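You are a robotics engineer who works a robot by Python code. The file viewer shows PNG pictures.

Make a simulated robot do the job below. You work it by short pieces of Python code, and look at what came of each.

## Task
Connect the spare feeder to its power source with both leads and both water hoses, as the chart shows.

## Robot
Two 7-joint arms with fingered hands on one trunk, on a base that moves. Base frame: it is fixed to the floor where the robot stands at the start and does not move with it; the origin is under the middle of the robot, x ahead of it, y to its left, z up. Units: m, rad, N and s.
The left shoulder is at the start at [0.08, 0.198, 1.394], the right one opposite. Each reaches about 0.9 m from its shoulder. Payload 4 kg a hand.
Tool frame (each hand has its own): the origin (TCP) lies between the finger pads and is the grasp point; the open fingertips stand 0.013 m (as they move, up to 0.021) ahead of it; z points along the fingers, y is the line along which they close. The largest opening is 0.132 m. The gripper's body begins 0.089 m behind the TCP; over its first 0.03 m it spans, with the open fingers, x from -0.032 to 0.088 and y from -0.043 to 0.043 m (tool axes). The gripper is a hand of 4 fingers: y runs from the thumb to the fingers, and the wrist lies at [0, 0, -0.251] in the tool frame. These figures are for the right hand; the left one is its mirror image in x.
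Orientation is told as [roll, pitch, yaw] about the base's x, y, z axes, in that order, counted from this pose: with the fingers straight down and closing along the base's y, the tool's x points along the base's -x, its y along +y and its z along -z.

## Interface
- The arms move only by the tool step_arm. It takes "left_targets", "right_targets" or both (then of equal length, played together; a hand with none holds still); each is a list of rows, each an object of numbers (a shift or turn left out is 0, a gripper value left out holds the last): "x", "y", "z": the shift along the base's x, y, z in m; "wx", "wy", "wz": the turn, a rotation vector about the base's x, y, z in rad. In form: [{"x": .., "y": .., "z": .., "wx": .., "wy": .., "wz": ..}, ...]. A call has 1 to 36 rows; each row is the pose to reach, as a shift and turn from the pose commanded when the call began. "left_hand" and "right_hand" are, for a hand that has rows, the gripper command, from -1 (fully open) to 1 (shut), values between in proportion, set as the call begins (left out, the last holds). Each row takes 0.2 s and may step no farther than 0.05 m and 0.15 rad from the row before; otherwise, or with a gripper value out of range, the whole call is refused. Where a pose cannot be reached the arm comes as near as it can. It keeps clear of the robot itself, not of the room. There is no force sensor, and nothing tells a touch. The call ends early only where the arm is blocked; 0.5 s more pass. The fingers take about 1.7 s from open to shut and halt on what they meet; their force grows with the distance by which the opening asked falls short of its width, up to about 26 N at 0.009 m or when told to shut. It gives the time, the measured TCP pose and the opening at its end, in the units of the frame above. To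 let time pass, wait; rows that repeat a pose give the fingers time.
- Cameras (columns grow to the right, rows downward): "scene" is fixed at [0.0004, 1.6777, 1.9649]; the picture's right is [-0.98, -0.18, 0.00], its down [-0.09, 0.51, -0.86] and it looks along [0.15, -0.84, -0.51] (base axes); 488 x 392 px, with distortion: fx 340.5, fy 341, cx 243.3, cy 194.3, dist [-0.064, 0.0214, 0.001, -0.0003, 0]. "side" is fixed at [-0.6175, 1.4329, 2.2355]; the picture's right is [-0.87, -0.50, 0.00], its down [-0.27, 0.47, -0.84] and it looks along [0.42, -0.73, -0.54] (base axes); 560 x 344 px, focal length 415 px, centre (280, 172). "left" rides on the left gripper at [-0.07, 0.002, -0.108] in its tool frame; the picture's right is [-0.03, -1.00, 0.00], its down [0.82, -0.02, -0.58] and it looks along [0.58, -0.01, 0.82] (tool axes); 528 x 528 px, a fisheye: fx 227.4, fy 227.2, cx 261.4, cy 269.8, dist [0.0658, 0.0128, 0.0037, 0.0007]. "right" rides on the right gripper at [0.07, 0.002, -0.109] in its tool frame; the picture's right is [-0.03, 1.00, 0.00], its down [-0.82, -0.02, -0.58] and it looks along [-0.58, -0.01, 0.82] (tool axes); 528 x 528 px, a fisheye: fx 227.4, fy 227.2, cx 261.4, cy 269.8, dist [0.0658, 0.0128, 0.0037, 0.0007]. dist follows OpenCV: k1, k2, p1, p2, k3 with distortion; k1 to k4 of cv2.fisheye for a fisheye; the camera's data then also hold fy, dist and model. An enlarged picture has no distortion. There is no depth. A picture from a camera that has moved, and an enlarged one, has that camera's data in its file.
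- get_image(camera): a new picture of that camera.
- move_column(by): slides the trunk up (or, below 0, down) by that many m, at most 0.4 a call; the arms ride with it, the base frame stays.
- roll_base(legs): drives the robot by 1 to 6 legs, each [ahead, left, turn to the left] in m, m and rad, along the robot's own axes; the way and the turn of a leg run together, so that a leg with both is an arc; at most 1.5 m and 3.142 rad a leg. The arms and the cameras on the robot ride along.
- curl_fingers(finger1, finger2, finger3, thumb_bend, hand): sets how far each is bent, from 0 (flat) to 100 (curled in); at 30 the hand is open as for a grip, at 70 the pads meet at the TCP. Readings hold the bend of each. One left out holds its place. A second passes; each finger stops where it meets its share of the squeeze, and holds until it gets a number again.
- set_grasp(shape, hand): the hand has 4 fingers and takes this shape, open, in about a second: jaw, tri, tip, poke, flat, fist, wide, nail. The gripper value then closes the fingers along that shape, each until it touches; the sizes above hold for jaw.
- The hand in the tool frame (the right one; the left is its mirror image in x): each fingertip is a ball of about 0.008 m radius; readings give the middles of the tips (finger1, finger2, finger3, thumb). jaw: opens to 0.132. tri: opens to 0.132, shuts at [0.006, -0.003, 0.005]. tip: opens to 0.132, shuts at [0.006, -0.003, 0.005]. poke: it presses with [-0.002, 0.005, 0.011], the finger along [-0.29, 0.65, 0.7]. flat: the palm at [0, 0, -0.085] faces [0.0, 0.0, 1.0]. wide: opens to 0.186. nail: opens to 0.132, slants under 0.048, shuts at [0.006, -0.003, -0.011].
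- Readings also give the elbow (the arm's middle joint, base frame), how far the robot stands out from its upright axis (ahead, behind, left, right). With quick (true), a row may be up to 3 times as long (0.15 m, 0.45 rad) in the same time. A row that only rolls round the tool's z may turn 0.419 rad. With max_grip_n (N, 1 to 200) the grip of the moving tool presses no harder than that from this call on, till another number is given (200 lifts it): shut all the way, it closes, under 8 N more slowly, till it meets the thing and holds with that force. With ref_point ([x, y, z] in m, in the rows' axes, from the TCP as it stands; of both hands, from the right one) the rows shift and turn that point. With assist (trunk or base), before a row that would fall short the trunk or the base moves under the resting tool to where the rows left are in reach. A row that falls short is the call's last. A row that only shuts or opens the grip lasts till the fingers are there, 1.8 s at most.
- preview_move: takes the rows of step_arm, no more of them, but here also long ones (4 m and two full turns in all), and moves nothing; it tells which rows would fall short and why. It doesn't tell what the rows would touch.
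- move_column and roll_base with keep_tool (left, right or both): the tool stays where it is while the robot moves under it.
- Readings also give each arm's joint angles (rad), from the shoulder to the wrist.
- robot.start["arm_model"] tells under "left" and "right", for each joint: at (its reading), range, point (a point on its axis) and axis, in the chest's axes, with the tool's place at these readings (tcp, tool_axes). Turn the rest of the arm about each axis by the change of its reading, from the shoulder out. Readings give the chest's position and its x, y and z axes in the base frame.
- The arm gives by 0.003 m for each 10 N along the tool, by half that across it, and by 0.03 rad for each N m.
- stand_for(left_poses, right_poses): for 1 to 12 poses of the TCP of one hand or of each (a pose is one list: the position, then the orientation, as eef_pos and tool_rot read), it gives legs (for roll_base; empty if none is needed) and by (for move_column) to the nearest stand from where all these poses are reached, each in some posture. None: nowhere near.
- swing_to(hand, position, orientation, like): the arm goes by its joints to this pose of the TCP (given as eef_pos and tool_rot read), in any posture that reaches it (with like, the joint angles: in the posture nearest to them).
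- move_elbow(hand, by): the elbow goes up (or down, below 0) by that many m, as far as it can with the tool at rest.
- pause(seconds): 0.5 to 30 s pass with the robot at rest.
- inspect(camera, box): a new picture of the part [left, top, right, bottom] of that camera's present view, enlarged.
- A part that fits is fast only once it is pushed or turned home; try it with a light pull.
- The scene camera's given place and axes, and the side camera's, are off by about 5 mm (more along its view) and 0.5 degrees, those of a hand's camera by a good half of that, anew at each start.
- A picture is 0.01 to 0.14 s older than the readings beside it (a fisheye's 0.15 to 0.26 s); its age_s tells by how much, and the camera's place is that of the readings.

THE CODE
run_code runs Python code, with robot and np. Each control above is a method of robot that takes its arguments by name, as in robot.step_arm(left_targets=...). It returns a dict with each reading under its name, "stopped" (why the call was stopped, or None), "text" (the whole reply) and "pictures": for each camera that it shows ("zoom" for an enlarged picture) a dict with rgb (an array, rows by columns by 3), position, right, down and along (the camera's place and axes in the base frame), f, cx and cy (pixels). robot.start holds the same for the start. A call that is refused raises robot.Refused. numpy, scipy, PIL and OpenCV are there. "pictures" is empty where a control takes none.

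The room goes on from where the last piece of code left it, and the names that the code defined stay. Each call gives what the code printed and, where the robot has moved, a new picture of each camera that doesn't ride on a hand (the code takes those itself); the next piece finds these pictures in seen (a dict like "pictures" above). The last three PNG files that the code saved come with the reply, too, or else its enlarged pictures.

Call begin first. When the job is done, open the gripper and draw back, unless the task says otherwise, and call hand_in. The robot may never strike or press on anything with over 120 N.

Request:
begin()

```text
The code runs in /workdir/runs/start0.
time: 0.0
left_eef_pos: [0.5265, 0.0584, 0.9862]
left_tool_rot: [0.001, -0.001, 0.0]
left_gripper_width: 0.1318
left_shape: jaw
left_bend: [30.0, 30.0, 30.0, 30.0]
left_fingertips: [[-0.0183, 0.0742, 0.0048], [0.0179, 0.0737, 0.0045], [0.0173, -0.0731, 0.0044], [-0.0179, -0.0743, 0.0052]]
left_joint angles: [-0.302, 0.216, 0.538, 1.288, 1.915, 2.786, -2.494]
left_elbow: [0.2476, 0.1464, 1.1362]
right_eef_pos: [0.3492, -0.3008, 0.9865]
right_tool_rot: [-0.001, 0.001, 0.0]
right_gripper_width: 0.1322
right_shape: jaw
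right_bend: [30.0, 30.0, 30.0, 30.0]
right_fingertips: [[0.0184, 0.0738, 0.0055], [-0.018, 0.0737, 0.0058], [-0.0181, -0.0739, 0.0053], [0.0179, -0.074, 0.0053]]
right_joint angles: [0.367, -0.724, 1.185, 1.576, 1.934, 2.768, -0.005]
right_elbow: [0.0775, -0.1959, 1.1342]
trunk travel left (down, up): [-0.804, 0.036]
robot x, y, heading: [0.0029, 0.0056, -0.002]
stands out: [0.621, 0.275, 0.282, 0.383]
chest position: [0.0019, -0.0005, 1.3941]
chest axes: [[1.0, 0.0, -0.0018], [0.0, 1.0, 0.0005], [0.0018, -0.0005, 1.0]]
at 0 s; pictures: scene, side
```

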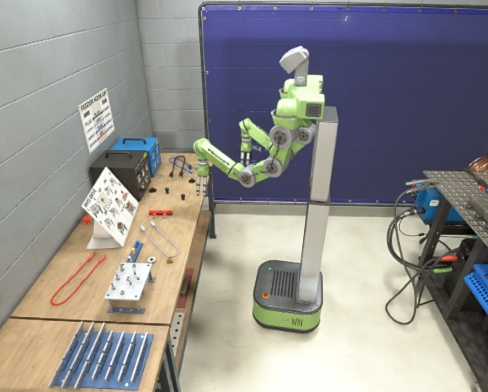

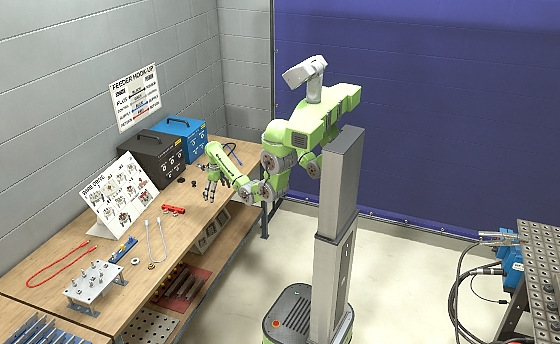

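```python
from PIL import Image
import os
def save(p,name):
    Image.fromarray(np.asarray(p['rgb']).astype(np.uint8)).save(name)
r=robot.inspect(camera='side',box=[100,55,170,140]); save(r['pictures']['zoom'],'a.png'); print(r['text'])
r=robot.inspect(camera='side',box=[110,105,260,225]); save(r['pictures']['zoom'],'b.png')
r=robot.inspect(camera='scene',box=[70,130,220,280]); save(r['pictures']['zoom'],'c.png')
print(robot.start.keys())
print(robot.start['arm_model'])
```

```text
4.05 times; it has an f, cx and cy of its own
dict_keys(['stopped', 'text', 'time', 'left_eef_pos', 'left_tool_rot', 'left_gripper_width', 'left_shape', 'left_bend', 'left_fingertips', 'left_joint angles', 'left_elbow', 'right_eef_pos', 'right_tool_rot', 'right_gripper_width', 'right_shape', 'right_bend', 'right_fingertips', 'right_joint angles', 'right_elbow', 'trunk travel left (down, up)', 'robot x, y, heading', 'stands out', 'chest position', 'chest axes', 'pictures', 'arm_model'])
{'left': {'at': [-0.30229, 0.2166, 0.53721, 1.28788, 1.91532, 2.78624, -2.4946], 'range': [[-1.8675, 1.8675], [-1.15192, 2.16421], [-0.45379, 1.65806], [0.03491, 2.56563], [-2.86234, 2.86234], [-2.86234, 2.86234], [-3.00197, 3.00197]], 'point': [[0.0774, 0.1983, 0.1002], [0.0775, 0.1983, 0.0002], [0.1123, 0.1875, -0.1638], [0.2472, 0.1454, -0.2613], [0.3459, 0.1146, -0.2489], [0.5223, 0.0596, -0.1545], [0.5224, 0.0595, -0.2245]], 'axis': [[-0.0018, 0.0005, 1.0], [-0.2977, -0.9546, 0.0], [-0.2977, -0.9546, 0.0], [-0.2977, -0.9546, 0.0], [-0.85, 0.2651, -0.4553], [-0.6923, 0.5223, 0.498], [-0.0027, 0.0007, 1.0]], 'slides': [False, False, False, False, False, False, False], 'tcp': [0.5229, 0.0594, -0.4058], 'tool_axes': [[-1.0, -0.0001, -0.0027], [-0.0001, 1.0, -0.0007], [0.0027, -0.0007, -1.0]]}, 'right': {'at':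 [0.36722, -0.72414, 1.18508, 1.57516, 1.9333, 2.76739, -0.00506], 'range': [[-1.8675, 1.8675], [-1.15192, 2.16421], [-0.45379, 1.65806], [0.03491, 2.56563], [-2.86234, 2.86234], [-2.86234, 2.86234], [-3.00197, 3.00197]], 'point': [[0.0774, -0.1967, 0.1004], [0.0775, -0.1968, 0.0004], [-0.0261, -0.1569, -0.1256], [0.074, -0.1954, -0.2598], [0.1705, -0.2325, -0.248], [0.3434, -0.299, -0.1546], [0.3436, -0.299, -0.2246]], 'axis': [[0.0018, -0.0005, -1.0], [-0.359, -0.9333, -0.0001], [-0.359, -0.9333, -0.0001], [-0.359, -0.9333, -0.0001], [0.8333, -0.3206, 0.4504], [0.8674, -0.0047, -0.4976], [0.003, -0.0005, -1.0]], 'slides': [False, False, False, False, False, False, False], 'tcp': [0.3441, -0.2991, -0.4059], 'tool_axes': [[-1.0, 0.0, -0.003], [0.0, 1.0, -0.0005], [0.003, -0.0005, -1.0]]}}
at 0 s; pictures: a.png, b.png, c.png
```

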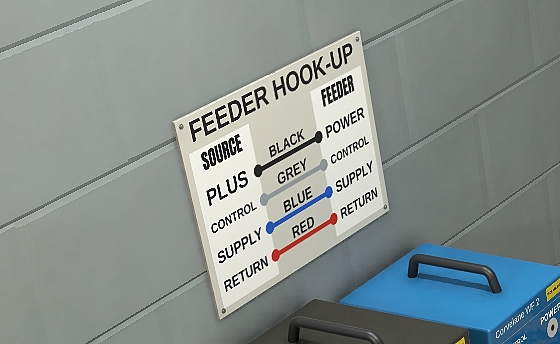

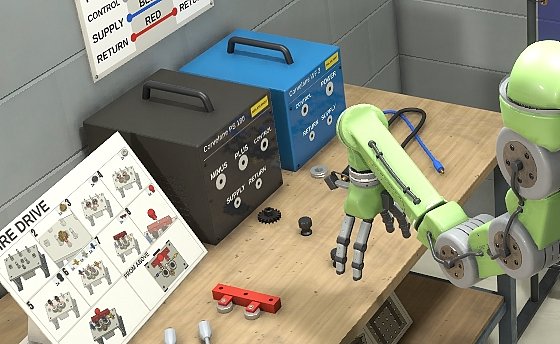

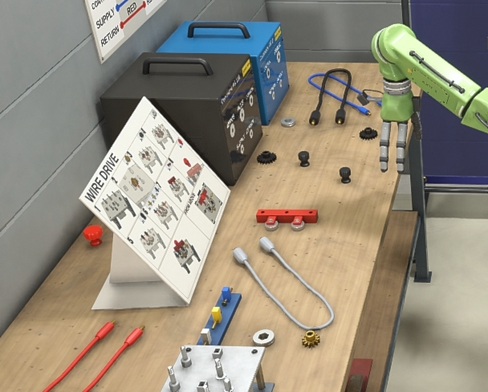

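```python
r=robot.get_image(camera='left'); save(r['pictures']['left'],'a.png'); print(r['text']); print({k:v for k,v in r['pictures']['left'].items() if k!='rgb'})
r=robot.get_image(camera='right'); save(r['pictures']['right'],'b.png')
r=robot.inspect(camera='scene',box=[30,230,200,360]); save(r['pictures']['zoom'],'c.png');print({k:v for k,v in r['pictures']['zoom'].items() if k!='rgb'})
print({k:{a:b for a,b in v.items() if a!='rgb'} for k,v in robot.start['pictures'].items()})
```

```text
taken
{'position': array([0.597 , 0.0599, 1.0963]), 'right': array([ 2.480e-02, -9.997e-01,  5.000e-04]), 'down': array([-0.8161, -0.0199,  0.5776]), 'along': array([-0.5774, -0.0148, -0.8164]), 'f': 227.4, 'cx': 261.4, 'cy': 269.8, 'fy': 227.2, 'dist': array([0.0658, 0.0128, 0.0037, 0.0007]), 'model': 'fisheye', 'age_s': 0.186}
{'position': array([4.0000e-04, 1.6777e+00, 1.9649e+00]), 'right': array([-0.9842, -0.1771,  0.    ]), 'down': array([-0.0912,  0.5066, -0.8573]), 'along': array([ 0.1519, -0.8438, -0.5148]), 'f': 939.1, 'cx': 607.5, 'cy': -88.8, 'age_s': 0.1}
{'scene': {'position': array([4.0000e-04, 1.6777e+00, 1.9649e+00]), 'right': array([-0.9842, -0.1771,  0.    ]), 'down': array([-0.0912,  0.5066, -0.8573]), 'along': array([ 0.1519, -0.8438, -0.5148]), 'f': 340.5, 'cx': 243.3, 'cy': 194.3, 'fy': 341.0, 'dist': array([-0.064 ,  0.0214,  0.001 , -0.0003,  0.    ]), 'model': 'radial', 'age_s': 0.1}, 'right': {'position': array([ 0.2779, -0.2988,  1.0959]), 'right': array([2.460e-02, 9.997e-01, 6.000e-04]), 'down': array([ 0.8156, -0.0204,  0.5783]), 'along': array([ 0.5781, -0.0138, -0.8158]), 'f': 227.4, 'cx': 261.4, 'cy': 269.8, 'fy': 227.2, 'dist': array([0.0658, 0.0128, 0.0037, 0.0007]), 'model': 'fisheye', 'age_s': 0.24}, 'left': {'position': array([0.597 , 0.0599,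 1.0963]), 'right': array([ 2.480e-02, -9.997e-01,  5.000e-04]), 'down': array([-0.8161, -0.0199,  0.5776]), 'along': array([-0.5774, -0.0148, -0.8164]), 'f': 227.4, 'cx': 261.4, 'cy': 269.8, 'fy': 227.2, 'dist': array([0.0658, 0.0128, 0.0037, 0.0007]), 'model': 'fisheye', 'age_s': 0.186}, 'side': {'position': array([-0.6175,  1.4329,  2.2355]), 'right': array([-0.8683, -0.4961,  0.    ]), 'down': array([-0.2659,  0.4654, -0.8442]), 'along': array([ 0.4188, -0.733 , -0.5361]), 'f': 414.8, 'cx': 280.0, 'cy': 172.0, 'age_s': 0.123}}
at 0 s; pictures: a.png, b.png, c.png
```

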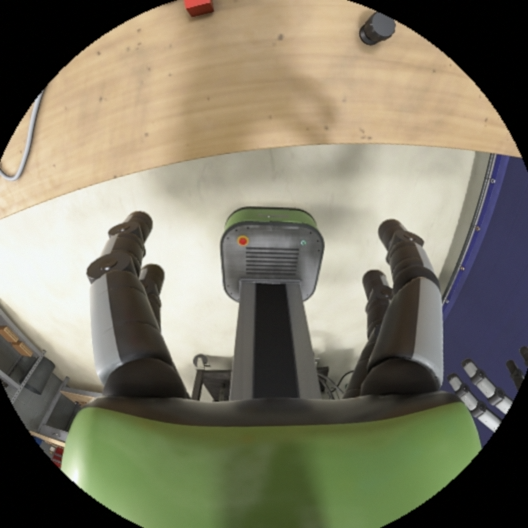

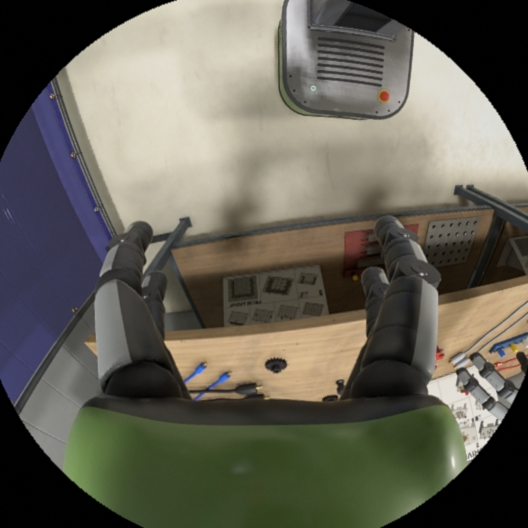

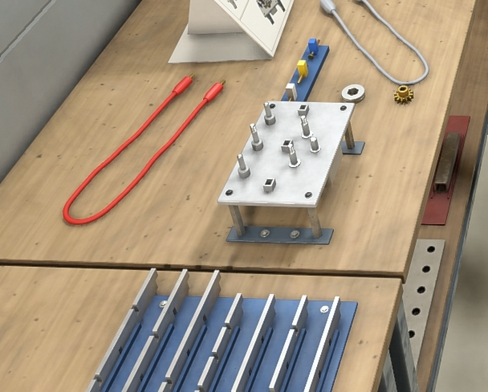

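```python
import cv2
from scipy.spatial.transform import Rotation as Rot
np.set_printoptions(precision=4,suppress=True,linewidth=160)
def ray(p,u,v):
    K=np.array([[p['f'],0,p['cx']],[0,p.get('fy',p['f']),p['cy']],[0,0,1.]])
    m=p.get('model')
    if m=='fisheye':
        x=(u-p['cx'])/p['f']; y=(v-p['cy'])/p['fy']; rd=np.hypot(x,y); th=rd; k=p['dist']
        for _ in range(20):
            th=th-(th*(1+k[0]*th**2+k[1]*th**4+k[2]*th**6+k[3]*th**8)-rd)/(1+3*k[0]*th**2+5*k[1]*th**4+7*k[2]*th**6+9*k[3]*th**8)
        d=np.array([x/rd*np.sin(th),y/rd*np.sin(th),np.cos(th)]) if rd>1e-9 else np.array([0,0,1.])
    elif m=='radial':
        x,y=cv2.undistortPoints(np.array([[[u,v]]],float),K,np.array(p['dist']))[0,0]; d=np.array([x,y,1])
    else:
        d=np.array([(u-p['cx'])/p['f'],(v-p['cy'])/p.get('fy',p['f']),1])
    w=d[0]*p['right']+d[1]*p['down']+d[2]*p['along']
    return np.array(p['position']),w/np.linalg.norm(w)
def proj(p,X):
    d=np.array(X)-p['position']; c=np.array([d@p['right'],d@p['down'],d@p['along']])
    m=p.get('model')
    if m=='fisheye':
        r=np.hypot(c[0],c[1]); th=np.arctan2(r,c[2]); k=p['dist']
        rd=th*(1+k[0]*th**2+k[1]*th**4+k[2]*th**6+k[3]*th**8)
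        return np.array([p['cx']+p['f']*rd*c[0]/r,p['cy']+p['fy']*rd*c[1]/r])
    if m=='radial':
        K=np.array([[p['f'],0,p['cx']],[0,p.get('fy',p['f']),p['cy']],[0,0,1.]])
        return cv2.projectPoints(c[None],np.zeros(3),np.zeros(3),K,np.array(p['dist']))[0][0,0]
    return np.array([p['cx']+p['f']*c[0]/c[2],p['cy']+p.get('fy',p['f'])*c[1]/c[2]])
def tri(*obs):
    A=np.zeros((3,3));b=np.zeros(3);rs=[]
    for p,u,v in obs:
        o,d=ray(p,u,v);M=np.eye(3)-np.outer(d,d);A+=M;b+=M@o;rs.append((o,M))
    X=np.linalg.solve(A,b)
    return X,np.array([np.linalg.norm(M@(X-o)) for o,M in rs])
def onp(p,u,v,ax,val):
    o,d=ray(p,u,v);return o+d*(val-o[ax])/d[ax]
def zoom(cam,box,name=None):
    p=robot.inspect(camera=cam,box=[int(b) for b in box])['pictures']['zoom']
    if name: save(p,name)
    return p
Z1=zoom('side',[150,115,220,185],'a.png')
Z2=zoom('scene',[115,140,180,200],'b.png')
Z3=zoom('side',[110,190,200,280],'c.png')
```

```text
at 0 s; pictures: a.png, b.png, c.png
```

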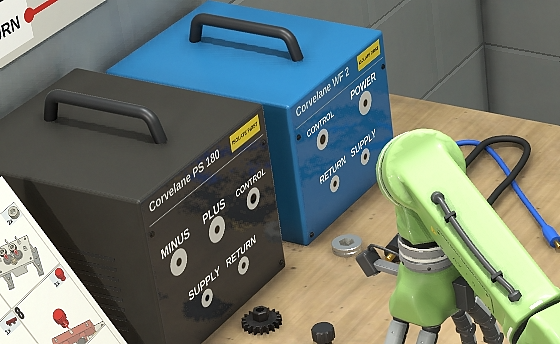

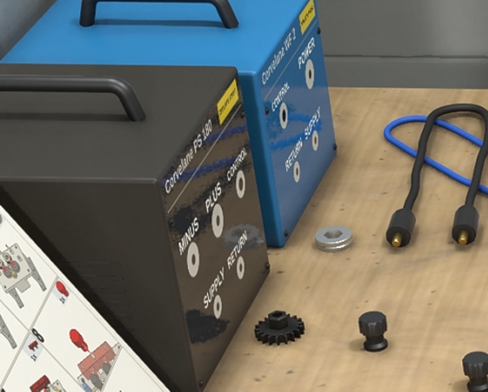

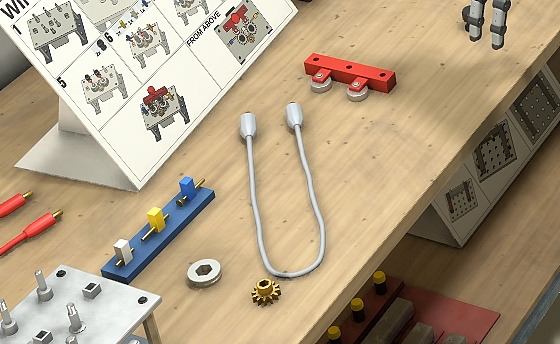

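```python
S={'MINUS':((178,262),(193,260)),'PLUS':((217,229),(218,220)),'sCTRL':((253,198),(240,184)),'sSUP':((207,298),(218,307)),'sRET':((243,266),(240,268)),
'fCTRL':((322,139),(284,115)),'POWER':((366,103),(310,75)),'fRET':((334,184),(297,172)),'fSUP':((365,157),(315,141)),
'washer':((346,243),(334,236)),'gear':((261,319),(279,325)),'corner_s_bot':((285,267),(270,270)),'corner_f_bot':((306,245),(279,247))}
for k,(a,b) in S.items():
    print(k,*tri((Z1,*a),(Z2,*b)))
```

```text
MINUS [0.9244 0.0412 1.0037] [0.0028 0.0028]
PLUS [ 0.9344 -0.035   1.0049] [0.0028 0.0028]
sCTRL [ 0.9465 -0.1113  1.0045] [0.0031 0.0031]
sSUP [0.9286 0.0034 0.9323] [0.0026 0.0026]
sRET [ 0.9396 -0.0715  0.9328] [0.0025 0.0025]
fCTRL [ 0.9645 -0.2617  1.0088] [0.0035 0.0035]
POWER [ 0.9817 -0.3702  1.0057] [0.004 0.004]
fRET [ 0.9657 -0.2744  0.9371] [0.0035 0.0035]
fSUP [ 0.9778 -0.352   0.9359] [0.0036 0.0036]
washer [ 0.9089 -0.2214  0.8939] [0.0035 0.0035]
gear [ 0.8922 -0.041   0.8901] [0.0018 0.0018]
corner_s_bot [ 0.9489 -0.1499  0.8866] [0.0018 0.0018]
corner_f_bot [ 0.9659 -0.2094  0.881 ] [0.0027 0.0027]
at 0 s; pictures: none, as the robot has not moved
```

```python
R0=np.array([[-1,0,0],[0,1,0],[0,0,-1.]])
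def rpy2R(r): return Rot.from_euler('xyz',r).as_matrix()@R0
def R2rpy(R): return Rot.from_matrix(R@R0.T).as_euler('xyz')
AM=robot.start['arm_model']
def fk(h,q,full=False):
    m=AM[h];R=np.eye(3);t=np.zeros(3);pts=[]
    for i in range(7):
        a=np.array(m['axis'][i]);a=a/np.linalg.norm(a);p=np.array(m['point'][i])
        pts.append(R@p+t)
        Ri=Rot.from_rotvec(a*(q[i]-m['at'][i])).as_matrix()
        t=t+R@(p-Ri@p);R=R@Ri
    T=np.array(m['tool_axes']).T
    if full: return R@np.array(m['tcp'])+t,R@T,np.array(pts)
    return R@np.array(m['tcp'])+t,R@T
ST=dict(robot.start)
def upd(r):
    for k,v in r.items():
        if k not in('pictures',): ST[k]=v
    return r
def pose(h): return np.array(ST[h+'_eef_pos']),rpy2R(ST[h+'_tool_rot'])
CMD={h:pose(h) for h in('left','right')}
def sync(h=None):
    for hh in ([h] if h else ['left','right']): CMD[hh]=pose(hh)
def mkrows(h,way,ds=0.04,da=0.12):
    p0,Rr0=CMD[h];rows=[];pa,Ra=p0,Rr0
    for pb,Rb in way:
        pb=np.array(pb,float);Rb=Ra if Rb is None else Rb
        rv=Rot.from_matrix(Rb@Ra.T).as_rotvec()
        n=max(1,int(np.ceil(max(np.linalg.norm(pb-pa)/ds,np.linalg.norm(rv)/da)-1e-6)))
        for i in range(1,n+1):
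            p=pa+(pb-pa)*i/n;R=Rot.from_rotvec(rv*i/n).as_matrix()@Ra
            rows.append((p,R))
        pa,Ra=pb,Rb
    return rows
def rel(h,rows):
    p0,Rr0=CMD[h];out=[]
    for p,R in rows:
        w=Rot.from_matrix(R@Rr0.T).as_rotvec();d=p-p0
        out.append(dict(x=float(d[0]),y=float(d[1]),z=float(d[2]),wx=float(w[0]),wy=float(w[1]),wz=float(w[2])))
    return out
def status(h):
    p,R=pose(h);pc,Rc=CMD[h]
    print(h,'t',ST['time'],'p',p,'rpy',np.array(ST[h+'_tool_rot']),'err',(p-pc)*1000,'rot',Rot.from_matrix(R@Rc.T).as_rotvec(),'w',ST[h+'_gripper_width'],'q',np.array(ST[h+'_joint angles']))
def go(h,way,ds=0.04,da=0.12,grip=None,quiet=False,**kw):
    if isinstance(way,tuple): way=[way]
    rows=mkrows(h,way,ds,da)
    while rows:
        part,rows=rows[:36],rows[36:]
        a={h+'_targets':rel(h,part)}
        if grip is not None: a[h+'_hand']=float(grip)
        r=upd(robot.step_arm(**a,**kw))
        if r['stopped']:
            print('STOPPED',r['stopped']); print(r['text'][:600]); sync(h); status(h); return r
        CMD[h]=part[-1]
    if not quiet: status(h)
    return r
def prev(h,way,ds=0.04,da=0.12):
    if isinstance(way,tuple): way=[way]
    r=robot.preview_move(**{h+'_targets':rel(h,mkrows(h,way,ds,da))[:36]});print(r['text']);return r
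def pic(cam,name=None):
    p=robot.get_image(camera=cam)['pictures'][cam]
    if name: save(p,name)
    return p
for h in('left','right'):
    p,R=fk(h,ST[h+'_joint angles']);print(p+np.array(ST['chest position']),pose(h)[0])
prev('right',[([0.36,-0.33,1.15],None),([0.66,-0.42,1.2],rpy2R([0,-0.3,0.14]))])
prev('left',[([0.53,0.1,1.15],None),([0.7,0.1,1.2],rpy2R([0,-1.2,0.14]))])
```

```text
[0.5249 0.0591 0.9884] [0.5265 0.0584 0.9862]
[ 0.3462 -0.2993  0.9885] [ 0.3492 -0.3008  0.9865]
right hand would fall short: row 1, 2, 3, 4, 5, 6, 7, 8, 9 (row 1: the arm would meet the robot's body; short by 0.031 m and 0.0 rad; another posture of the arm reaches the last pose; with assist the robot looks for a place from which the rows are in reach)
right fingertips at the last pose, as now bent (base frame): [[0.631, -0.348, 1.191], [0.666, -0.343, 1.201], [0.686, -0.49, 1.201], [0.652, -0.494, 1.191]]
every row is in reach
left fingertips at the last pose, as now bent (base frame): [[0.7, 0.175, 1.216], [0.687, 0.174, 1.182], [0.707, 0.027, 1.183], [0.72, 0.029, 1.216]]
at 0 s; pictures: scene, side
```

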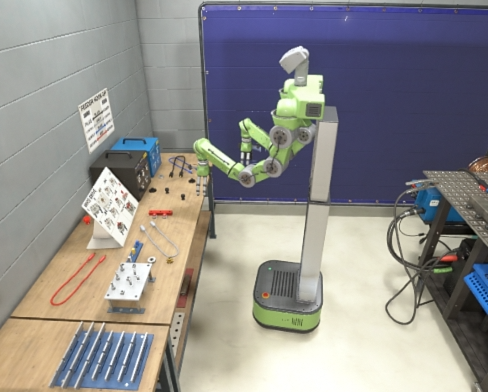

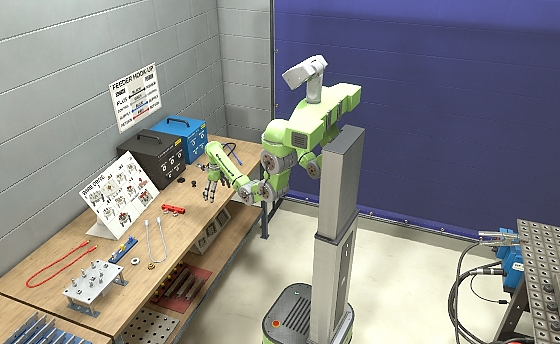

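```python
go('left',[([0.55,0.07,1.06],None),([0.70,0.0,1.08],rpy2R([0,-1.4,0.0]))])
L1=pic('left','a.png')
prev('right',[([0.5,-0.38,1.0],None),([0.7,-0.45,1.08],rpy2R([0,0,0.14]))])
```

```text
left t 3.9 p [0.6991 0.0012 1.0817] rpy [ 0.009 -1.394 -0.012] err [-0.9  1.2  1.7] rot [ 0.0016  0.006  -0.0031] w 0.1318 q [-0.487  0.152  0.171  1.499  2.079  0.744 -0.913]
right hand would fall short: row 11 (row 11: the arm is stretched; short by 0.026 m and 0.017 rad; no clear posture reaches the last pose from here; it does with the base 0.1 m ahead and 0.0 to the left; it does with the tool turned by [0.07, -0.524, 0.0] rad about the base axes; with assist the robot looks for a place from which the rows are in reach)
right fingertips at the last pose, as now bent (base frame): [[0.669, -0.378, 1.076], [0.705, -0.373, 1.076], [0.726, -0.52, 1.076], [0.69, -0.525, 1.076]]
at 4 s; pictures: scene, side, a.png
```

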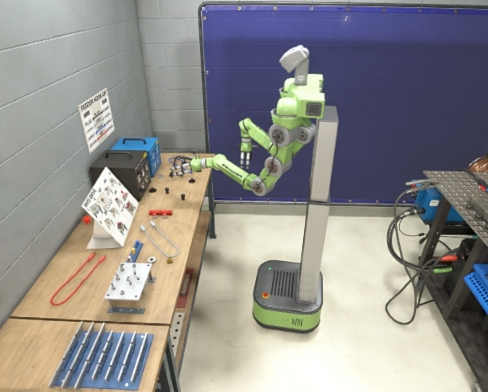

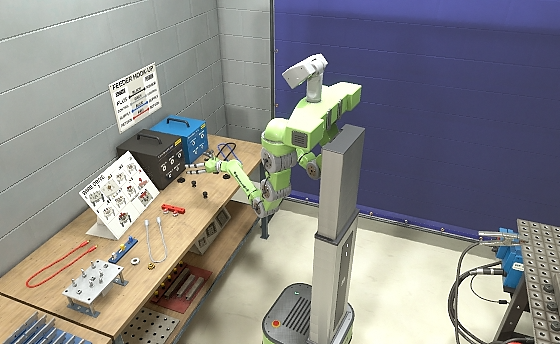

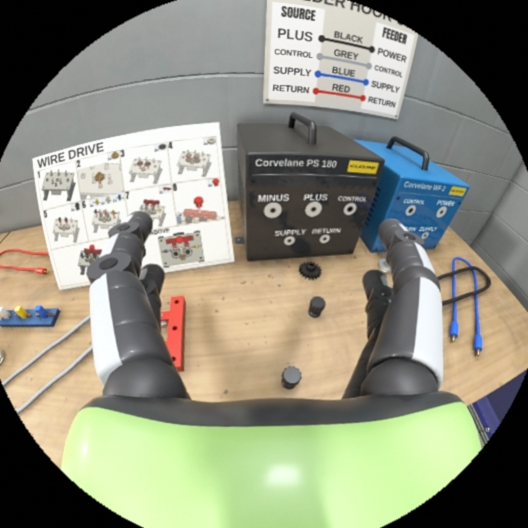

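```python
ZA=zoom('left',[240,145,385,265],'a.png')
ZB=zoom('left',[370,160,480,270],'b.png')
ZC=zoom('left',[420,250,510,365],'c.png')
```

```text
at 4 s; pictures: a.png, b.png, c.png
```

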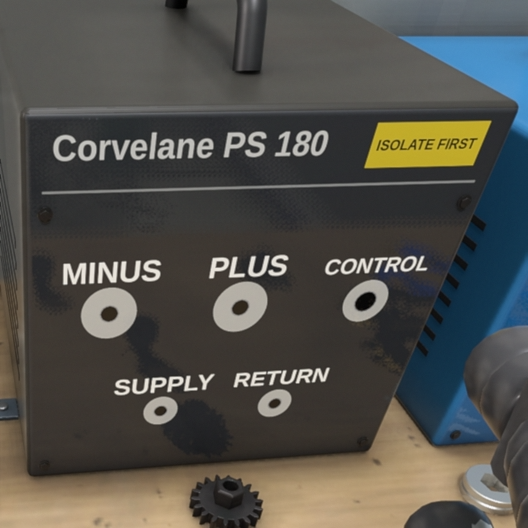

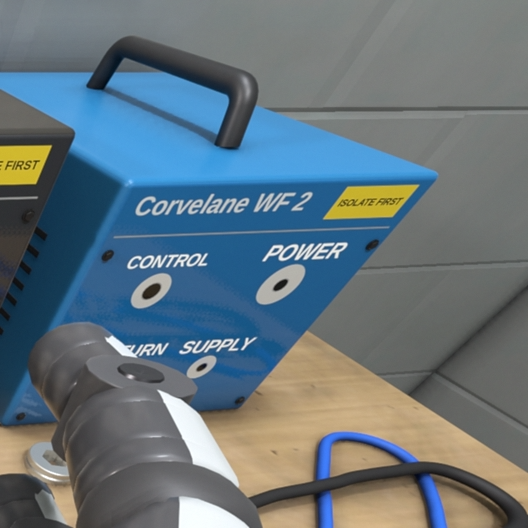

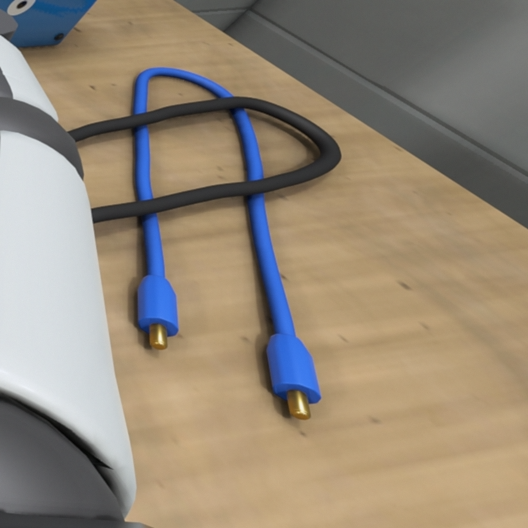

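```python
def projN(p,X):
    d=X-p['position']; c=np.stack([d@p['right'],d@p['down'],d@p['along']],-1)
    m=p.get('model');fy=p.get('fy',p['f'])
    if m=='fisheye':
        r=np.hypot(c[...,0],c[...,1])+1e-12; th=np.arctan2(r,c[...,2]); k=p['dist']
        rd=th*(1+k[0]*th**2+k[1]*th**4+k[2]*th**6+k[3]*th**8)
        return np.stack([p['cx']+p['f']*rd*c[...,0]/r,p['cy']+fy*rd*c[...,1]/r],-1)
    x=c[...,0]/c[...,2];y=c[...,1]/c[...,2]
    if m=='radial':
        k=p['dist'];r2=x*x+y*y;s=1+k[0]*r2+k[1]*r2**2+k[4]*r2**3
        x,y=x*s+2*k[2]*x*y+k[3]*(r2+2*x*x),y*s+k[2]*(r2+2*y*y)+2*k[3]*x*y
    return np.stack([p['cx']+p['f']*x,p['cy']+fy*y],-1)
def ortho(p,xr,yr,z=0.88,res=0.0015,name=None,grid=0.1):
    xs=np.arange(xr[1],xr[0],-res);ys=np.arange(yr[1],yr[0],-res)
    X=np.stack([*np.meshgrid(xs,ys,indexing='ij'),np.full((len(xs),len(ys)),z)],-1)
    uv=projN(p,X).astype(np.float32)
    im=cv2.remap(np.asarray(p['rgb']).astype(np.uint8),uv[...,0],uv[...,1],cv2.INTER_CUBIC)
    if grid:
        o=im.copy()
        for x in np.arange(np.ceil(xr[0]/grid)*grid,xr[1],grid):
            v=int(round((xr[1]-x)/res));cv2.line(o,(0,v),(im.shape[1],v),(0,255,255),1);cv2.putText(im,'%.2f'%x,(2,v-2),0,0.4,(255,255,0),1)
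        for y in np.arange(np.ceil(yr[0]/grid)*grid,yr[1],grid):
            u=int(round((yr[1]-y)/res));cv2.line(o,(u,0),(u,im.shape[0]),(0,255,255),1);cv2.putText(im,'%.2f'%y,(u+2,10),0,0.4,(255,255,0),1)
        im=cv2.addWeighted(im,0.7,o,0.3,0)
    if name: Image.fromarray(im).save(name)
    return im
go('left',([0.72,-0.2,1.08],rpy2R([0,-1.2,-0.3])))
L2=pic('left','a.png')
ortho(L2,(0.45,1.15),(-0.8,0.3),name='b.png')
ortho(robot.start['pictures']['scene'],(0.35,1.3),(-0.8,0.9),res=0.002,name='c.png');
```

```text
left t 5.8 p [ 0.7184 -0.2005  1.0794] rpy [ 0.    -1.199 -0.303] err [-1.6 -0.5 -0.6] rot [ 0.0003  0.001  -0.003 ] w 0.1318 q [-0.67   0.529  0.173  1.066  2.37   0.78  -1.173]
at 6 s; pictures: scene, side, a.png, b.png, c.png
```

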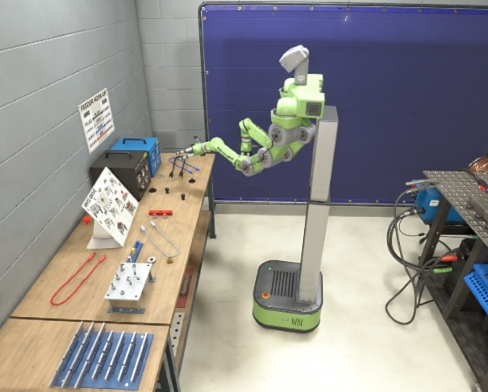

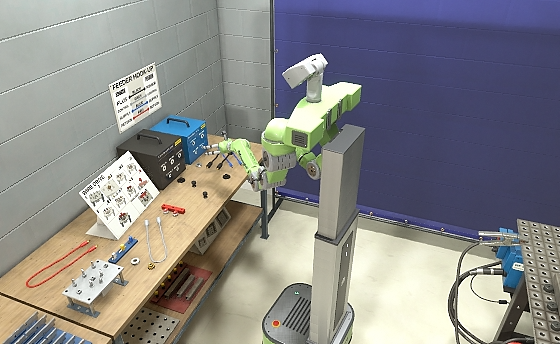

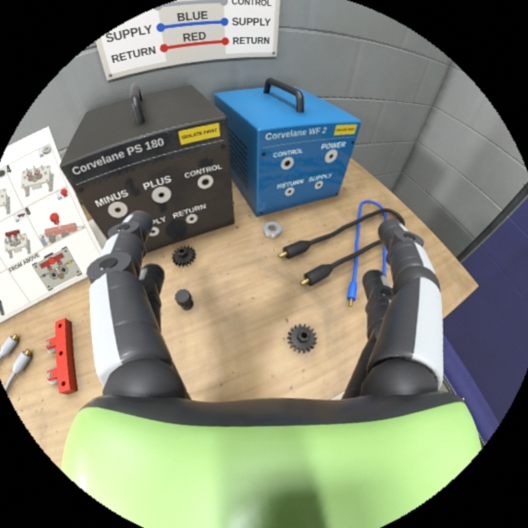

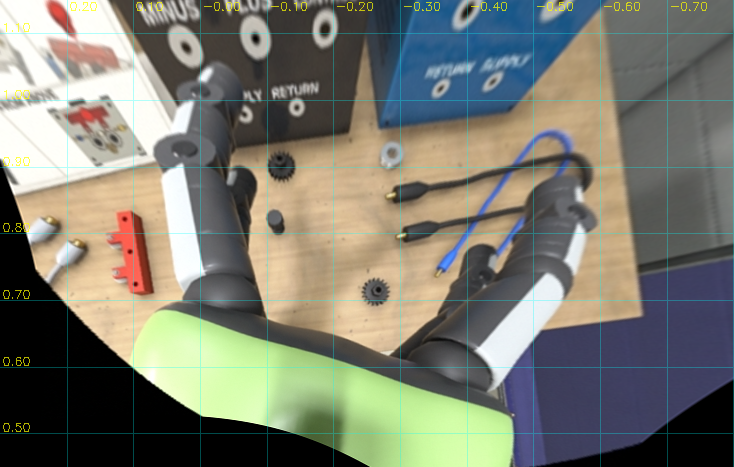

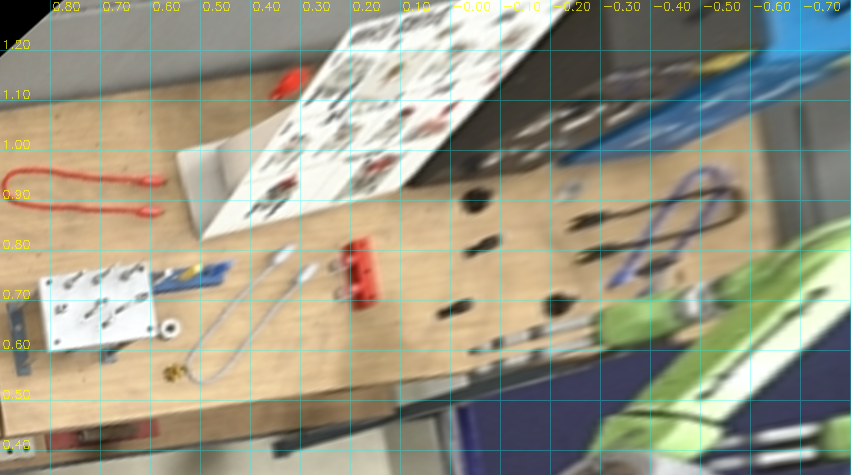

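```python
ZD=zoom('left',[90,150,240,280],'a.png')
ZE=zoom('left',[250,125,360,235],'b.png')
ZF=zoom('left',[265,215,385,335],'c.png')
for k,a,b in [('gear',(310,269),(184,255)),('knob',(317,303),(184,297)),('PLUS',(313,209),(161,194)),('MINUS',(273,210),(117,210)),('POWER',(441,211),(331,156)),('bluetip',(452,340),(351,305))]:
    print(k,*tri((L1,*a),(L2,*b)))
```

```text
gear [ 0.9498 -0.1125  0.8239] [0.0008 0.0008]
knob [ 0.8428 -0.1061  0.844 ] [0.0011 0.0011]
PLUS [ 0.9919 -0.1043  0.9497] [0. 0.]
MINUS [ 0.9757 -0.0247  0.9526] [0.0007 0.0007]
POWER [ 1.0444 -0.4637  0.9466] [0.0018 0.0018]
bluetip [ 0.7548 -0.389   0.8232] [0.0019 0.0019]
at 6 s; pictures: a.png, b.png, c.png
```

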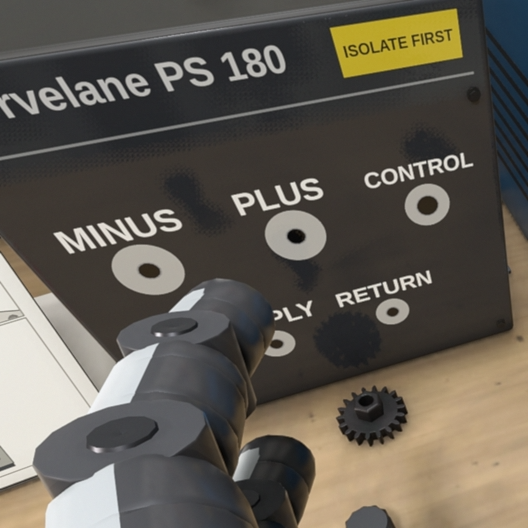

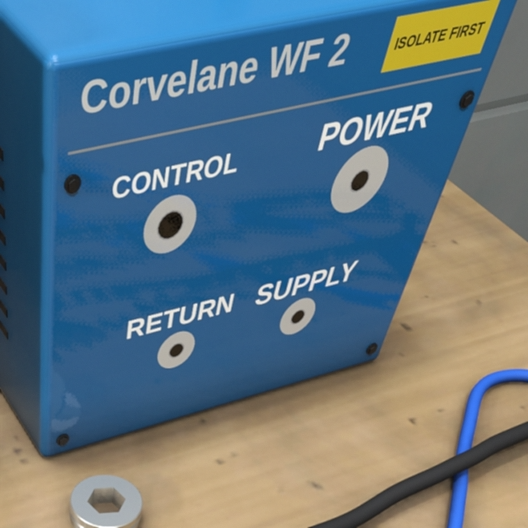

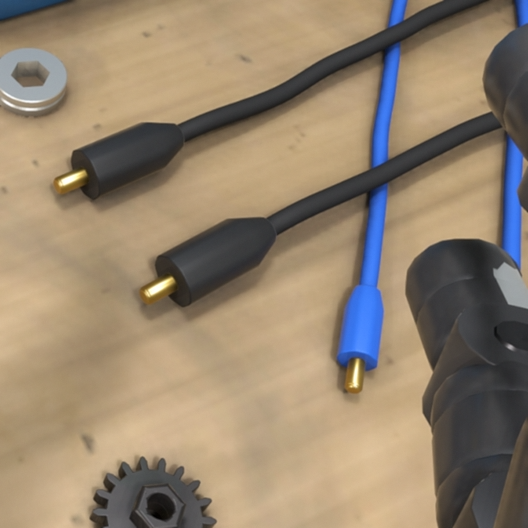

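```python
go('left',[([0.66,0.0,1.06],rpy2R([0,-1.2,-0.5])),([0.55,-0.05,1.0],rpy2R([0,-1.5,-1.3]))])
go('right',([0.5,-0.27,0.98],rpy2R([0,0,0.0])))
L3=pic('left','a.png')
```

```text
left t 7.2 p [ 0.6843 -0.0864  1.0689] rpy [ 0.004 -1.197 -0.415] err [134.3 -36.4  68.9] rot [0.2374 0.2042 0.882 ] w 0.1318 q [-0.454  0.159  0.311  1.466  2.855  0.859 -1.737]
right t 8.4 p [ 0.4992 -0.2683  0.9794] rpy [0.002 0.007 0.001] err [-0.8  1.7 -0.6] rot [0.002 0.007 0.001] w 0.1322 q [ 0.168 -0.164  1.07   1.063  2.077  2.599  0.34 ]
at 8 s; pictures: scene, side, a.png
```

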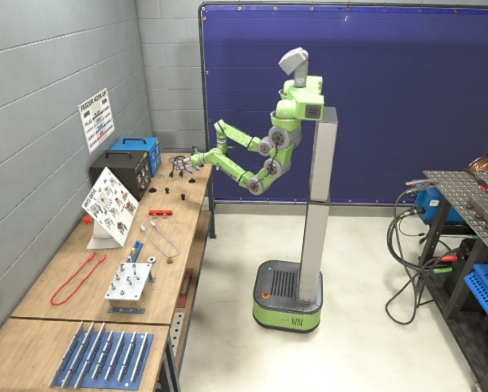

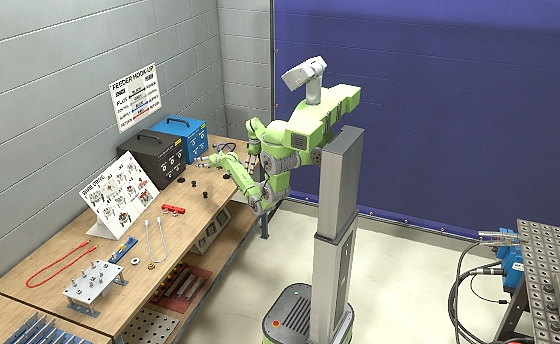

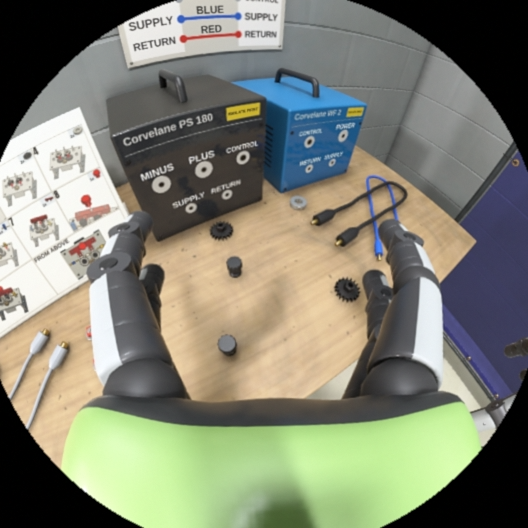

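```python
from scipy.optimize import least_squares
sync('left')
class Short(Exception): pass
def go(h,way,ds=0.04,da=0.12,grip=None,quiet=False,tol=0.006,**kw):
    if isinstance(way,tuple): way=[way]
    rows=mkrows(h,way,ds,da)
    while rows:
        part,rows=rows[:36],rows[36:]
        a={h+'_targets':rel(h,part)}
        if grip is not None: a[h+'_hand']=float(grip)
        r=upd(robot.step_arm(**a,**kw))
        CMD[h]=part[-1]
        p,R=pose(h)
        e=np.linalg.norm(p-CMD[h][0]);ea=Rot.from_matrix(R@CMD[h][1].T).magnitude()
        head=r['text'].split('time:')[0].strip()
        if head: print('MSG:',head)
        if r['stopped'] or 'short' in r['text'] :
            print('STOPPED',r['stopped']); print(r['text']); status(h); sync(h); raise Short()
        if e>tol or ea>0.06: print('WARN off',e,ea)
    if not quiet: status(h)
    return r
def chestT():
    return np.array(ST['chest position']),np.array(ST['chest axes']).T
def ik_all(h,p,R,chest=None,pitches=np.arange(-1.4,1.2,0.1)):
    # analytic: returns list of q
    c,Rc=chest if chest is not None else chestT()
    m=AM[h];at=np.array(m['at']);P=np.array(m['point']);A=np.array(m['axis']);A=A/np.linalg.norm(A,axis=1)[:,None]
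    pl=Rc.T@(np.array(p)-c);Rl=Rc.T@R;T=np.array(m['tool_axes']).T
    W=pl+Rl@(T.T@(P[5]-np.array(m['tcp'])))
    u0=np.cross(A[1],[0,0,1.]);u0=u0/np.linalg.norm(u0)
    if u0@(P[5]-P[1])<0:u0=-u0
    az0=np.arctan2(u0[1],u0[0]);d=W-P[1];az=np.arctan2(d[1],d[0])
    q1=at[0]+np.sign(A[0][2])*((az-az0+np.pi)%(2*np.pi)-np.pi)
    f=lambda v:complex(v@u0,v[2])
    l1,l2,l3=f(P[2]-P[1]),f(P[3]-P[2]),f(P[5]-P[3]);w=complex(np.hypot(d[0],d[1]),d[2])
    fa0=np.angle(f(-A[4] if A[4]@u0<0 else A[4]))
    out=[];rg=np.array(m['range'])
    for fp in pitches:
        t3=fp-fa0;e=w-l3*np.exp(1j*t3);D=abs(e);a,b=abs(l1),abs(l2)
        if D>a+b or D<abs(a-b):continue
        for s in(1,-1):
            al=np.arccos((a*a+D*D-b*b)/(2*a*D));e1=a*np.exp(1j*(np.angle(e)-s*al))
            t1=np.angle(e1/l1);t2=np.angle((e-e1)/l2)
            q=at.copy();q[0]=q1;q[1]+=t1;q[2]+=t2-t1;q[3]+=t3-t2
            if np.any(q[:4]<rg[:4,0])or np.any(q[:4]>rg[:4,1]):continue
            _,Ra=fk(h,q);Rarm=Ra@T.T;M=Rarm.T@Rl@T.T
            a5,a6,a7=A[4],A[5],A[6];v=M@a7
            # a5.(R6 a7)=a5.v
            k=(a5@a6)*(a6@a7);ca=a5@a7-k;sa=a5@np.cross(a6,a7);rr=np.hypot(ca,sa);cc=(a5@v-k)/rr
            if abs(cc)>1:continue
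            for s6 in(1,-1):
                t6=np.arctan2(sa,ca)+s6*np.arccos(cc);R6=Rot.from_rotvec(a6*t6).as_matrix();x=R6@a7
                xp=x-a5*(a5@x);vp=v-a5*(a5@v);t5=np.arctan2(a5@np.cross(xp,vp),xp@vp)
                R7=(Rot.from_rotvec(a5*t5).as_matrix()@R6).T@M;t7=Rot.from_matrix(R7).as_rotvec()@a7
                qq=q.copy();qq[4:]=(at[4:]+[t5,t6,t7]+np.pi)%(2*np.pi)-np.pi
                mg=np.min(np.minimum(qq-rg[:,0],rg[:,1]-qq))
                if mg>0: out.append((mg,fp,qq))
    return out
def best(h,p,R,chest=None,show=True):
    o=ik_all(h,p,R,chest);res={}
    for s in(1,-1):
        oo=[x for x in o if np.sign(x[2][5])==s]
        if oo:
            b=max(oo,key=lambda x:x[0]);res[s]=b
            if show:print(h,'branch',s,'margin %.2f fp %.1f'%b[:2],b[2],'fp range %.1f %.1f'%(min(x[1] for x in oo),max(x[1] for x in oo)))
    if not o and show:print(h,'no ik')
    return res
for h in('left','right'):
    b=best(h,*pose(h));print(ST[h+'_joint angles'])
    for s in b: print(fk(h,b[s][2])[0]+chestT()[0],pose(h)[0])
for yaw in(0,-0.5,-1.0,-1.5,0.5,1,1.5):
  print('yaw',yaw)
  for h in('left','right'):
    best(h,[0.65,0.1 if h=='left' else -0.1,0.9],rpy2R([0,-0.7,yaw])@(np.eye(3) if h=='left' else np.diag([-1,-1,1.])))
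```

```text
left branch -1 margin 1.05 fp 0.3 [-0.4546  0.0208  0.6003  1.2479  0.1358 -0.7821  1.8413] fp range -0.1 0.3
[-0.457, 0.173, 0.274, 1.489, 2.85, 0.86, -1.733]
[ 0.6862 -0.0864  1.07  ] [ 0.685  -0.0864  1.0673]
right branch 1 margin 0.34 fp 0.3 [ 0.1669 -0.2505  1.3181  0.8013  2.2378  2.3928  0.4982] fp range 0.2 0.4
right branch -1 margin 0.34 fp 0.3 [ 0.1669 -0.2505  1.3181  0.8013  0.906  -2.3927 -0.8336] fp range 0.2 0.4
[0.168, -0.164, 1.07, 1.063, 2.077, 2.599, 0.34]
[ 0.5007 -0.2685  0.9813] [ 0.4992 -0.2683  0.9794]
[ 0.5007 -0.2686  0.9813] [ 0.4992 -0.2683  0.9794]
yaw 0
left branch 1 margin 0.25 fp 0.2 [-0.234   0.2744 -0.0906  1.5852  2.6152  1.2798 -1.6673] fp range -0.2 0.2
left branch -1 margin 0.83 fp 0.1 [-0.234  -0.0617  0.6327  1.098   0.1363 -1.1593  2.1672] fp range -0.2 0.2
right branch 1 margin 0.25 fp 0.2 [-0.2364  0.2865 -0.1134  1.5958  2.6134  1.2803 -1.6651] fp range -0.2 0.2
right branch -1 margin 0.83 fp 0.1 [-0.2364 -0.0595  0.6291  1.0993  0.1348 -1.1599  2.1702] fp range -0.2 0.2
yaw -0.5
left branch -1 margin 1.04 fp 0.1 [-0.0455 -0.0108  0.5844  1.0954  0.6721 -1.2275  1.3798] fp range -0.2 0.1
right branch 1 margin 0.70 fp 0.1 [-0.3905  0.2222  0.3146  1.1321  2.1593  1.4646 -1.0329] fp range -0.2 0.1
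right branch -1 margin 0.05 fp 0.1 [-0.3905  0.2222  0.3146  1.1321 -0.137  -1.4646  2.9539] fp range -0.1 0.1
yaw -1.0
left branch -1 margin 0.76 fp 0.0 [ 0.0811  0.203   0.5757  0.7904  1.0749 -1.4965  0.8196] fp range -0.2 0.1
right branch 1 margin 0.59 fp -0.1 [-0.4529  0.5328  0.3148  0.6213  1.9193  1.6991 -0.5405] fp range -0.3 -0.1
right branch -1 margin 0.35 fp -0.1 [-0.4529  0.5328  0.3148  0.6213 -0.1878 -1.6991 -2.6476] fp range -0.3 -0.1
yaw -1.5
left branch -1 margin 0.44 fp -0.2 [ 0.115   0.7552  0.1427  0.4711  1.2398 -1.7361  0.368 ] fp range -0.3 -0.2
right no ik
yaw 0.5
left branch 1 margin 0.70 fp 0.1 [-0.3883  0.2164  0.3247  1.1279  2.1607  1.4632 -1.0341] fp range -0.2 0.1
left branch -1 margin 0.05 fp 0.1 [-0.3883  0.2164  0.3247  1.1279 -0.1367 -1.4631  2.9515] fp range -0.1 0.1
right branch -1 margin 1.04 fp 0.1 [-0.0478 -0.0102  0.5831  1.096   0.6703 -1.2268  1.3819] fp range -0.2 0.1
yaw 1
left branch 1 margin 0.58 fp -0.1 [-0.4511  0.5251  0.3297  0.6143  1.9201  1.6975 -0.541 ] fp range -0.3 -0.1
left branch -1 margin 0.35 fp -0.1 [-0.4511  0.5251  0.3297  0.6143 -0.1884 -1.6975 -2.6497] fp range -0.3 -0.1
right branch -1 margin 0.76 fp 0.0 [ 0.0792  0.2025  0.576   0.7904  1.0738 -1.4953  0.8207] fp range -0.2 0.1
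yaw 1.5
left no ik
right branch -1 margin 0.44 fp -0.2 [ 0.1134  0.7544  0.144   0.4704  1.2393 -1.7349  0.3687] fp range -0.3 -0.2
at 8 s; pictures: none, as the robot has not moved
```

```python
def Rg(h,tilt,yaw,roll=0.):
    R=Rot.from_euler('z',yaw).as_matrix()@Rot.from_euler('x',roll).as_matrix()@Rot.from_euler('y',-tilt).as_matrix()@R0
    return R if h=='left' else R@np.diag([-1,-1,1.])
def swing(h,p,R,s=-1):
    b=best(h,p,R)
    r=upd(robot.swing_to(hand=h,position=[float(x) for x in p],orientation=[float(x) for x in R2rpy(R)],like=[float(x) for x in b[s][2]]))
    print(r['text'].split('time:')[0],r['stopped'])
    CMD[h]=(np.array(p,float),R);status(h);sync(h)
swing('left',[0.62,0.08,1.08],Rg('left',1.3,-0.6))
swing('right',[0.62,-0.25,1.05],Rg('right',0.7,0.0))
```

```text
left branch 1 margin 0.28 fp 0.3 [ 0.0581 -0.3832  0.7899  1.4622 -2.5216  1.0067 -2.719 ] fp range 0.1 0.4
left branch -1 margin 0.77 fp 0.3 [ 0.0581 -0.3832  0.7899  1.4622  1.1577 -1.0067  0.9599] fp range 0.0 0.4
 None
left t 12.2 p [0.6204 0.0802 1.0797] rpy [ 0.01  -1.299 -0.606] err [ 0.4  0.2 -0.3] rot [ 0.0028 -0.0007  0.0036] w 0.1318 q [ 0.056 -0.321  0.653  1.531  1.154 -0.995  0.951]
right branch 1 margin 0.18 fp 0.6 [ 0.1408  0.0065  0.4584  1.704   2.681   1.7772 -2.2392] fp range 0.3 0.6
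right branch -1 margin 0.86 fp 0.6 [ 0.1408  0.0065  0.4584  1.704   0.6433 -1.7772  2.0063] fp range 0.3 0.6
 None
right t 18.2 p [ 0.6204 -0.2516  1.0494] rpy [ 0.005  0.701 -3.14 ] err [ 0.4 -1.6 -0.6] rot [-0.0038 -0.001  -0.0016] w 0.1323 q [ 0.138 -0.098  0.672  1.587  0.632 -1.761  1.998]
at 18 s; pictures: scene, side
```

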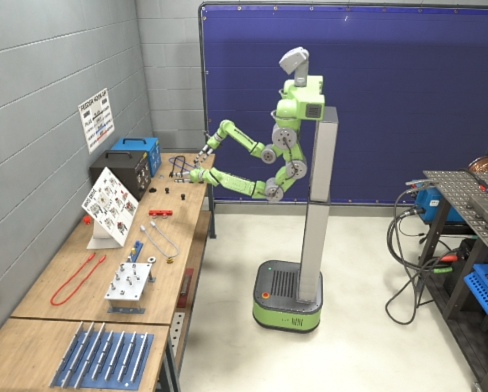

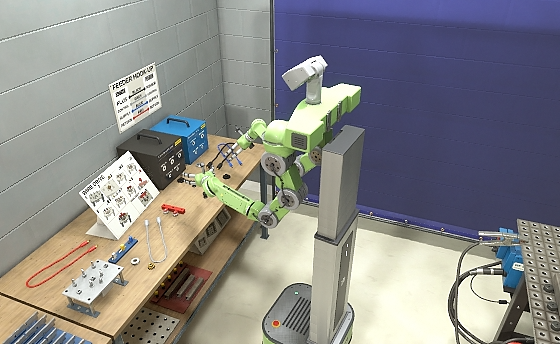

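```python
go('left',([0.60,-0.07,1.03],Rg('left',1.5,-1.3)))
go('right',([0.64,-0.23,1.05],Rg('right',0.8,0.0)))
def grip(h,g,n=1,**kw):
    r=upd(robot.step_arm(**{h+'_targets':[{}]*n,h+'_hand':float(g)},**kw))
    print(h,'grip',g,'w',r[h+'_gripper_width'],'bend',r[h+'_bend'],'tips',r[h+'_fingertips']);return r
def zoomat(cam,X,half,name=None,p=None):
    p=p or pic(cam);u,v=proj(p,X)
    H,W=p['rgb'].shape[:2]
    u=np.clip(u,half,W-half);v=np.clip(v,half,H-half)
    return zoom(cam,[u-half,v-half,u+half,v+half],name)
def sheet(ims,name,cols=3,size=None):
    ims=[np.asarray(i['rgb'] if isinstance(i,dict) else i).astype(np.uint8) for i in ims]
    if size: ims=[cv2.resize(i,size,interpolation=cv2.INTER_AREA) for i in ims]
    H=max(i.shape[0] for i in ims);W=max(i.shape[1] for i in ims);n=(len(ims)+cols-1)//cols
    o=np.zeros((H*n,W*cols,3),np.uint8)
    for k,i in enumerate(ims):o[k//cols*H:k//cols*H+i.shape[0],k%cols*W:k%cols*W+i.shape[1]]=i
    Image.fromarray(o).save(name)
a=[];b=[]
for sh in('jaw','tri','tip','nail'):
    r=upd(robot.set_grasp(shape=sh,hand='right'));print(sh,r['right_fingertips'])
    grip('right',0.72)
    p,R=pose('right')
    a.append(zoomat('left',p-0.06*R[:,2],110));b.append(pic('right'))
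sheet(a,'a.png',2);sheet(b,'b.png',2);pic('left','c.png');
```

```text
left t 20.2 p [ 0.5989 -0.072   1.0314] rpy [ 0.024 -1.502 -1.329] err [-1.1 -2.   1.4] rot [-0.0015 -0.0021 -0.0051] w 0.1318 q [-0.058  0.159  0.419  0.934  1.944 -1.473  0.382]
right t 20.9 p [ 0.6398 -0.2291  1.0516] rpy [ 0.002  0.795 -3.139] err [-0.2  0.9  1.6] rot [-0.0014  0.005   0.0012] w 0.1323 q [ 0.08  -0.094  0.623  1.6    0.529 -1.59   1.972]
jaw [[0.0184, 0.0738, 0.0055], [-0.018, 0.0737, 0.0058], [-0.0181, -0.0739, 0.0053], [0.0179, -0.074, 0.0053]]
right grip 0.72 w 0.0182 bend [67.0, 67.0, 67.0, 64.0] tips [[0.0181, 0.0131, 0.004], [-0.0175, 0.0124, 0.0037], [-0.0175, -0.0132, 0.0045], [0.0184, -0.0162, 0.0057]]
tri [[0.0179, 0.0733, 0.006], [-0.0187, 0.0727, 0.0062], [-0.0185, -0.0727, 0.006], [0.0179, -0.0726, 0.0062]]
right grip 0.72 w 0.0188 bend [65.0, 65.0, 65.0, 64.0] tips [[0.0178, 0.0163, 0.0051], [-0.0178, 0.0176, 0.0057], [-0.0184, -0.0168, 0.0054], [0.0178, -0.0161, 0.0048]]
tip [[0.0178, 0.0716, 0.006], [-0.0174, 0.0719, 0.0062], [-0.018, -0.0728, 0.0066], [0.0187, -0.0734, 0.0065]]
right grip 0.72 w 0.0183 bend [65.0, 65.0, 65.0, 64.0] tips [[0.0181, 0.0171, 0.0047], [-0.0175, 0.017, 0.0054], [-0.0178, -0.0168, 0.0053], [0.0177, -0.0165, 0.0054]]
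nail [[0.018, 0.0727, 0.0057], [-0.018, 0.0736, 0.0056], [-0.0181, -0.073, 0.0052], [0.0177, -0.0733, 0.0063]]
right grip 0.72 w 0.0184 bend [71.0, 71.0, 71.0, 54.0] tips [[0.0182, 0.0164, -0.0104], [-0.0178, 0.0159, -0.0131], [-0.0178, -0.0158, -0.0117], [0.0181, -0.0182, -0.0109]]
at 36 s; pictures: scene, side, a.png, b.png, c.png
```

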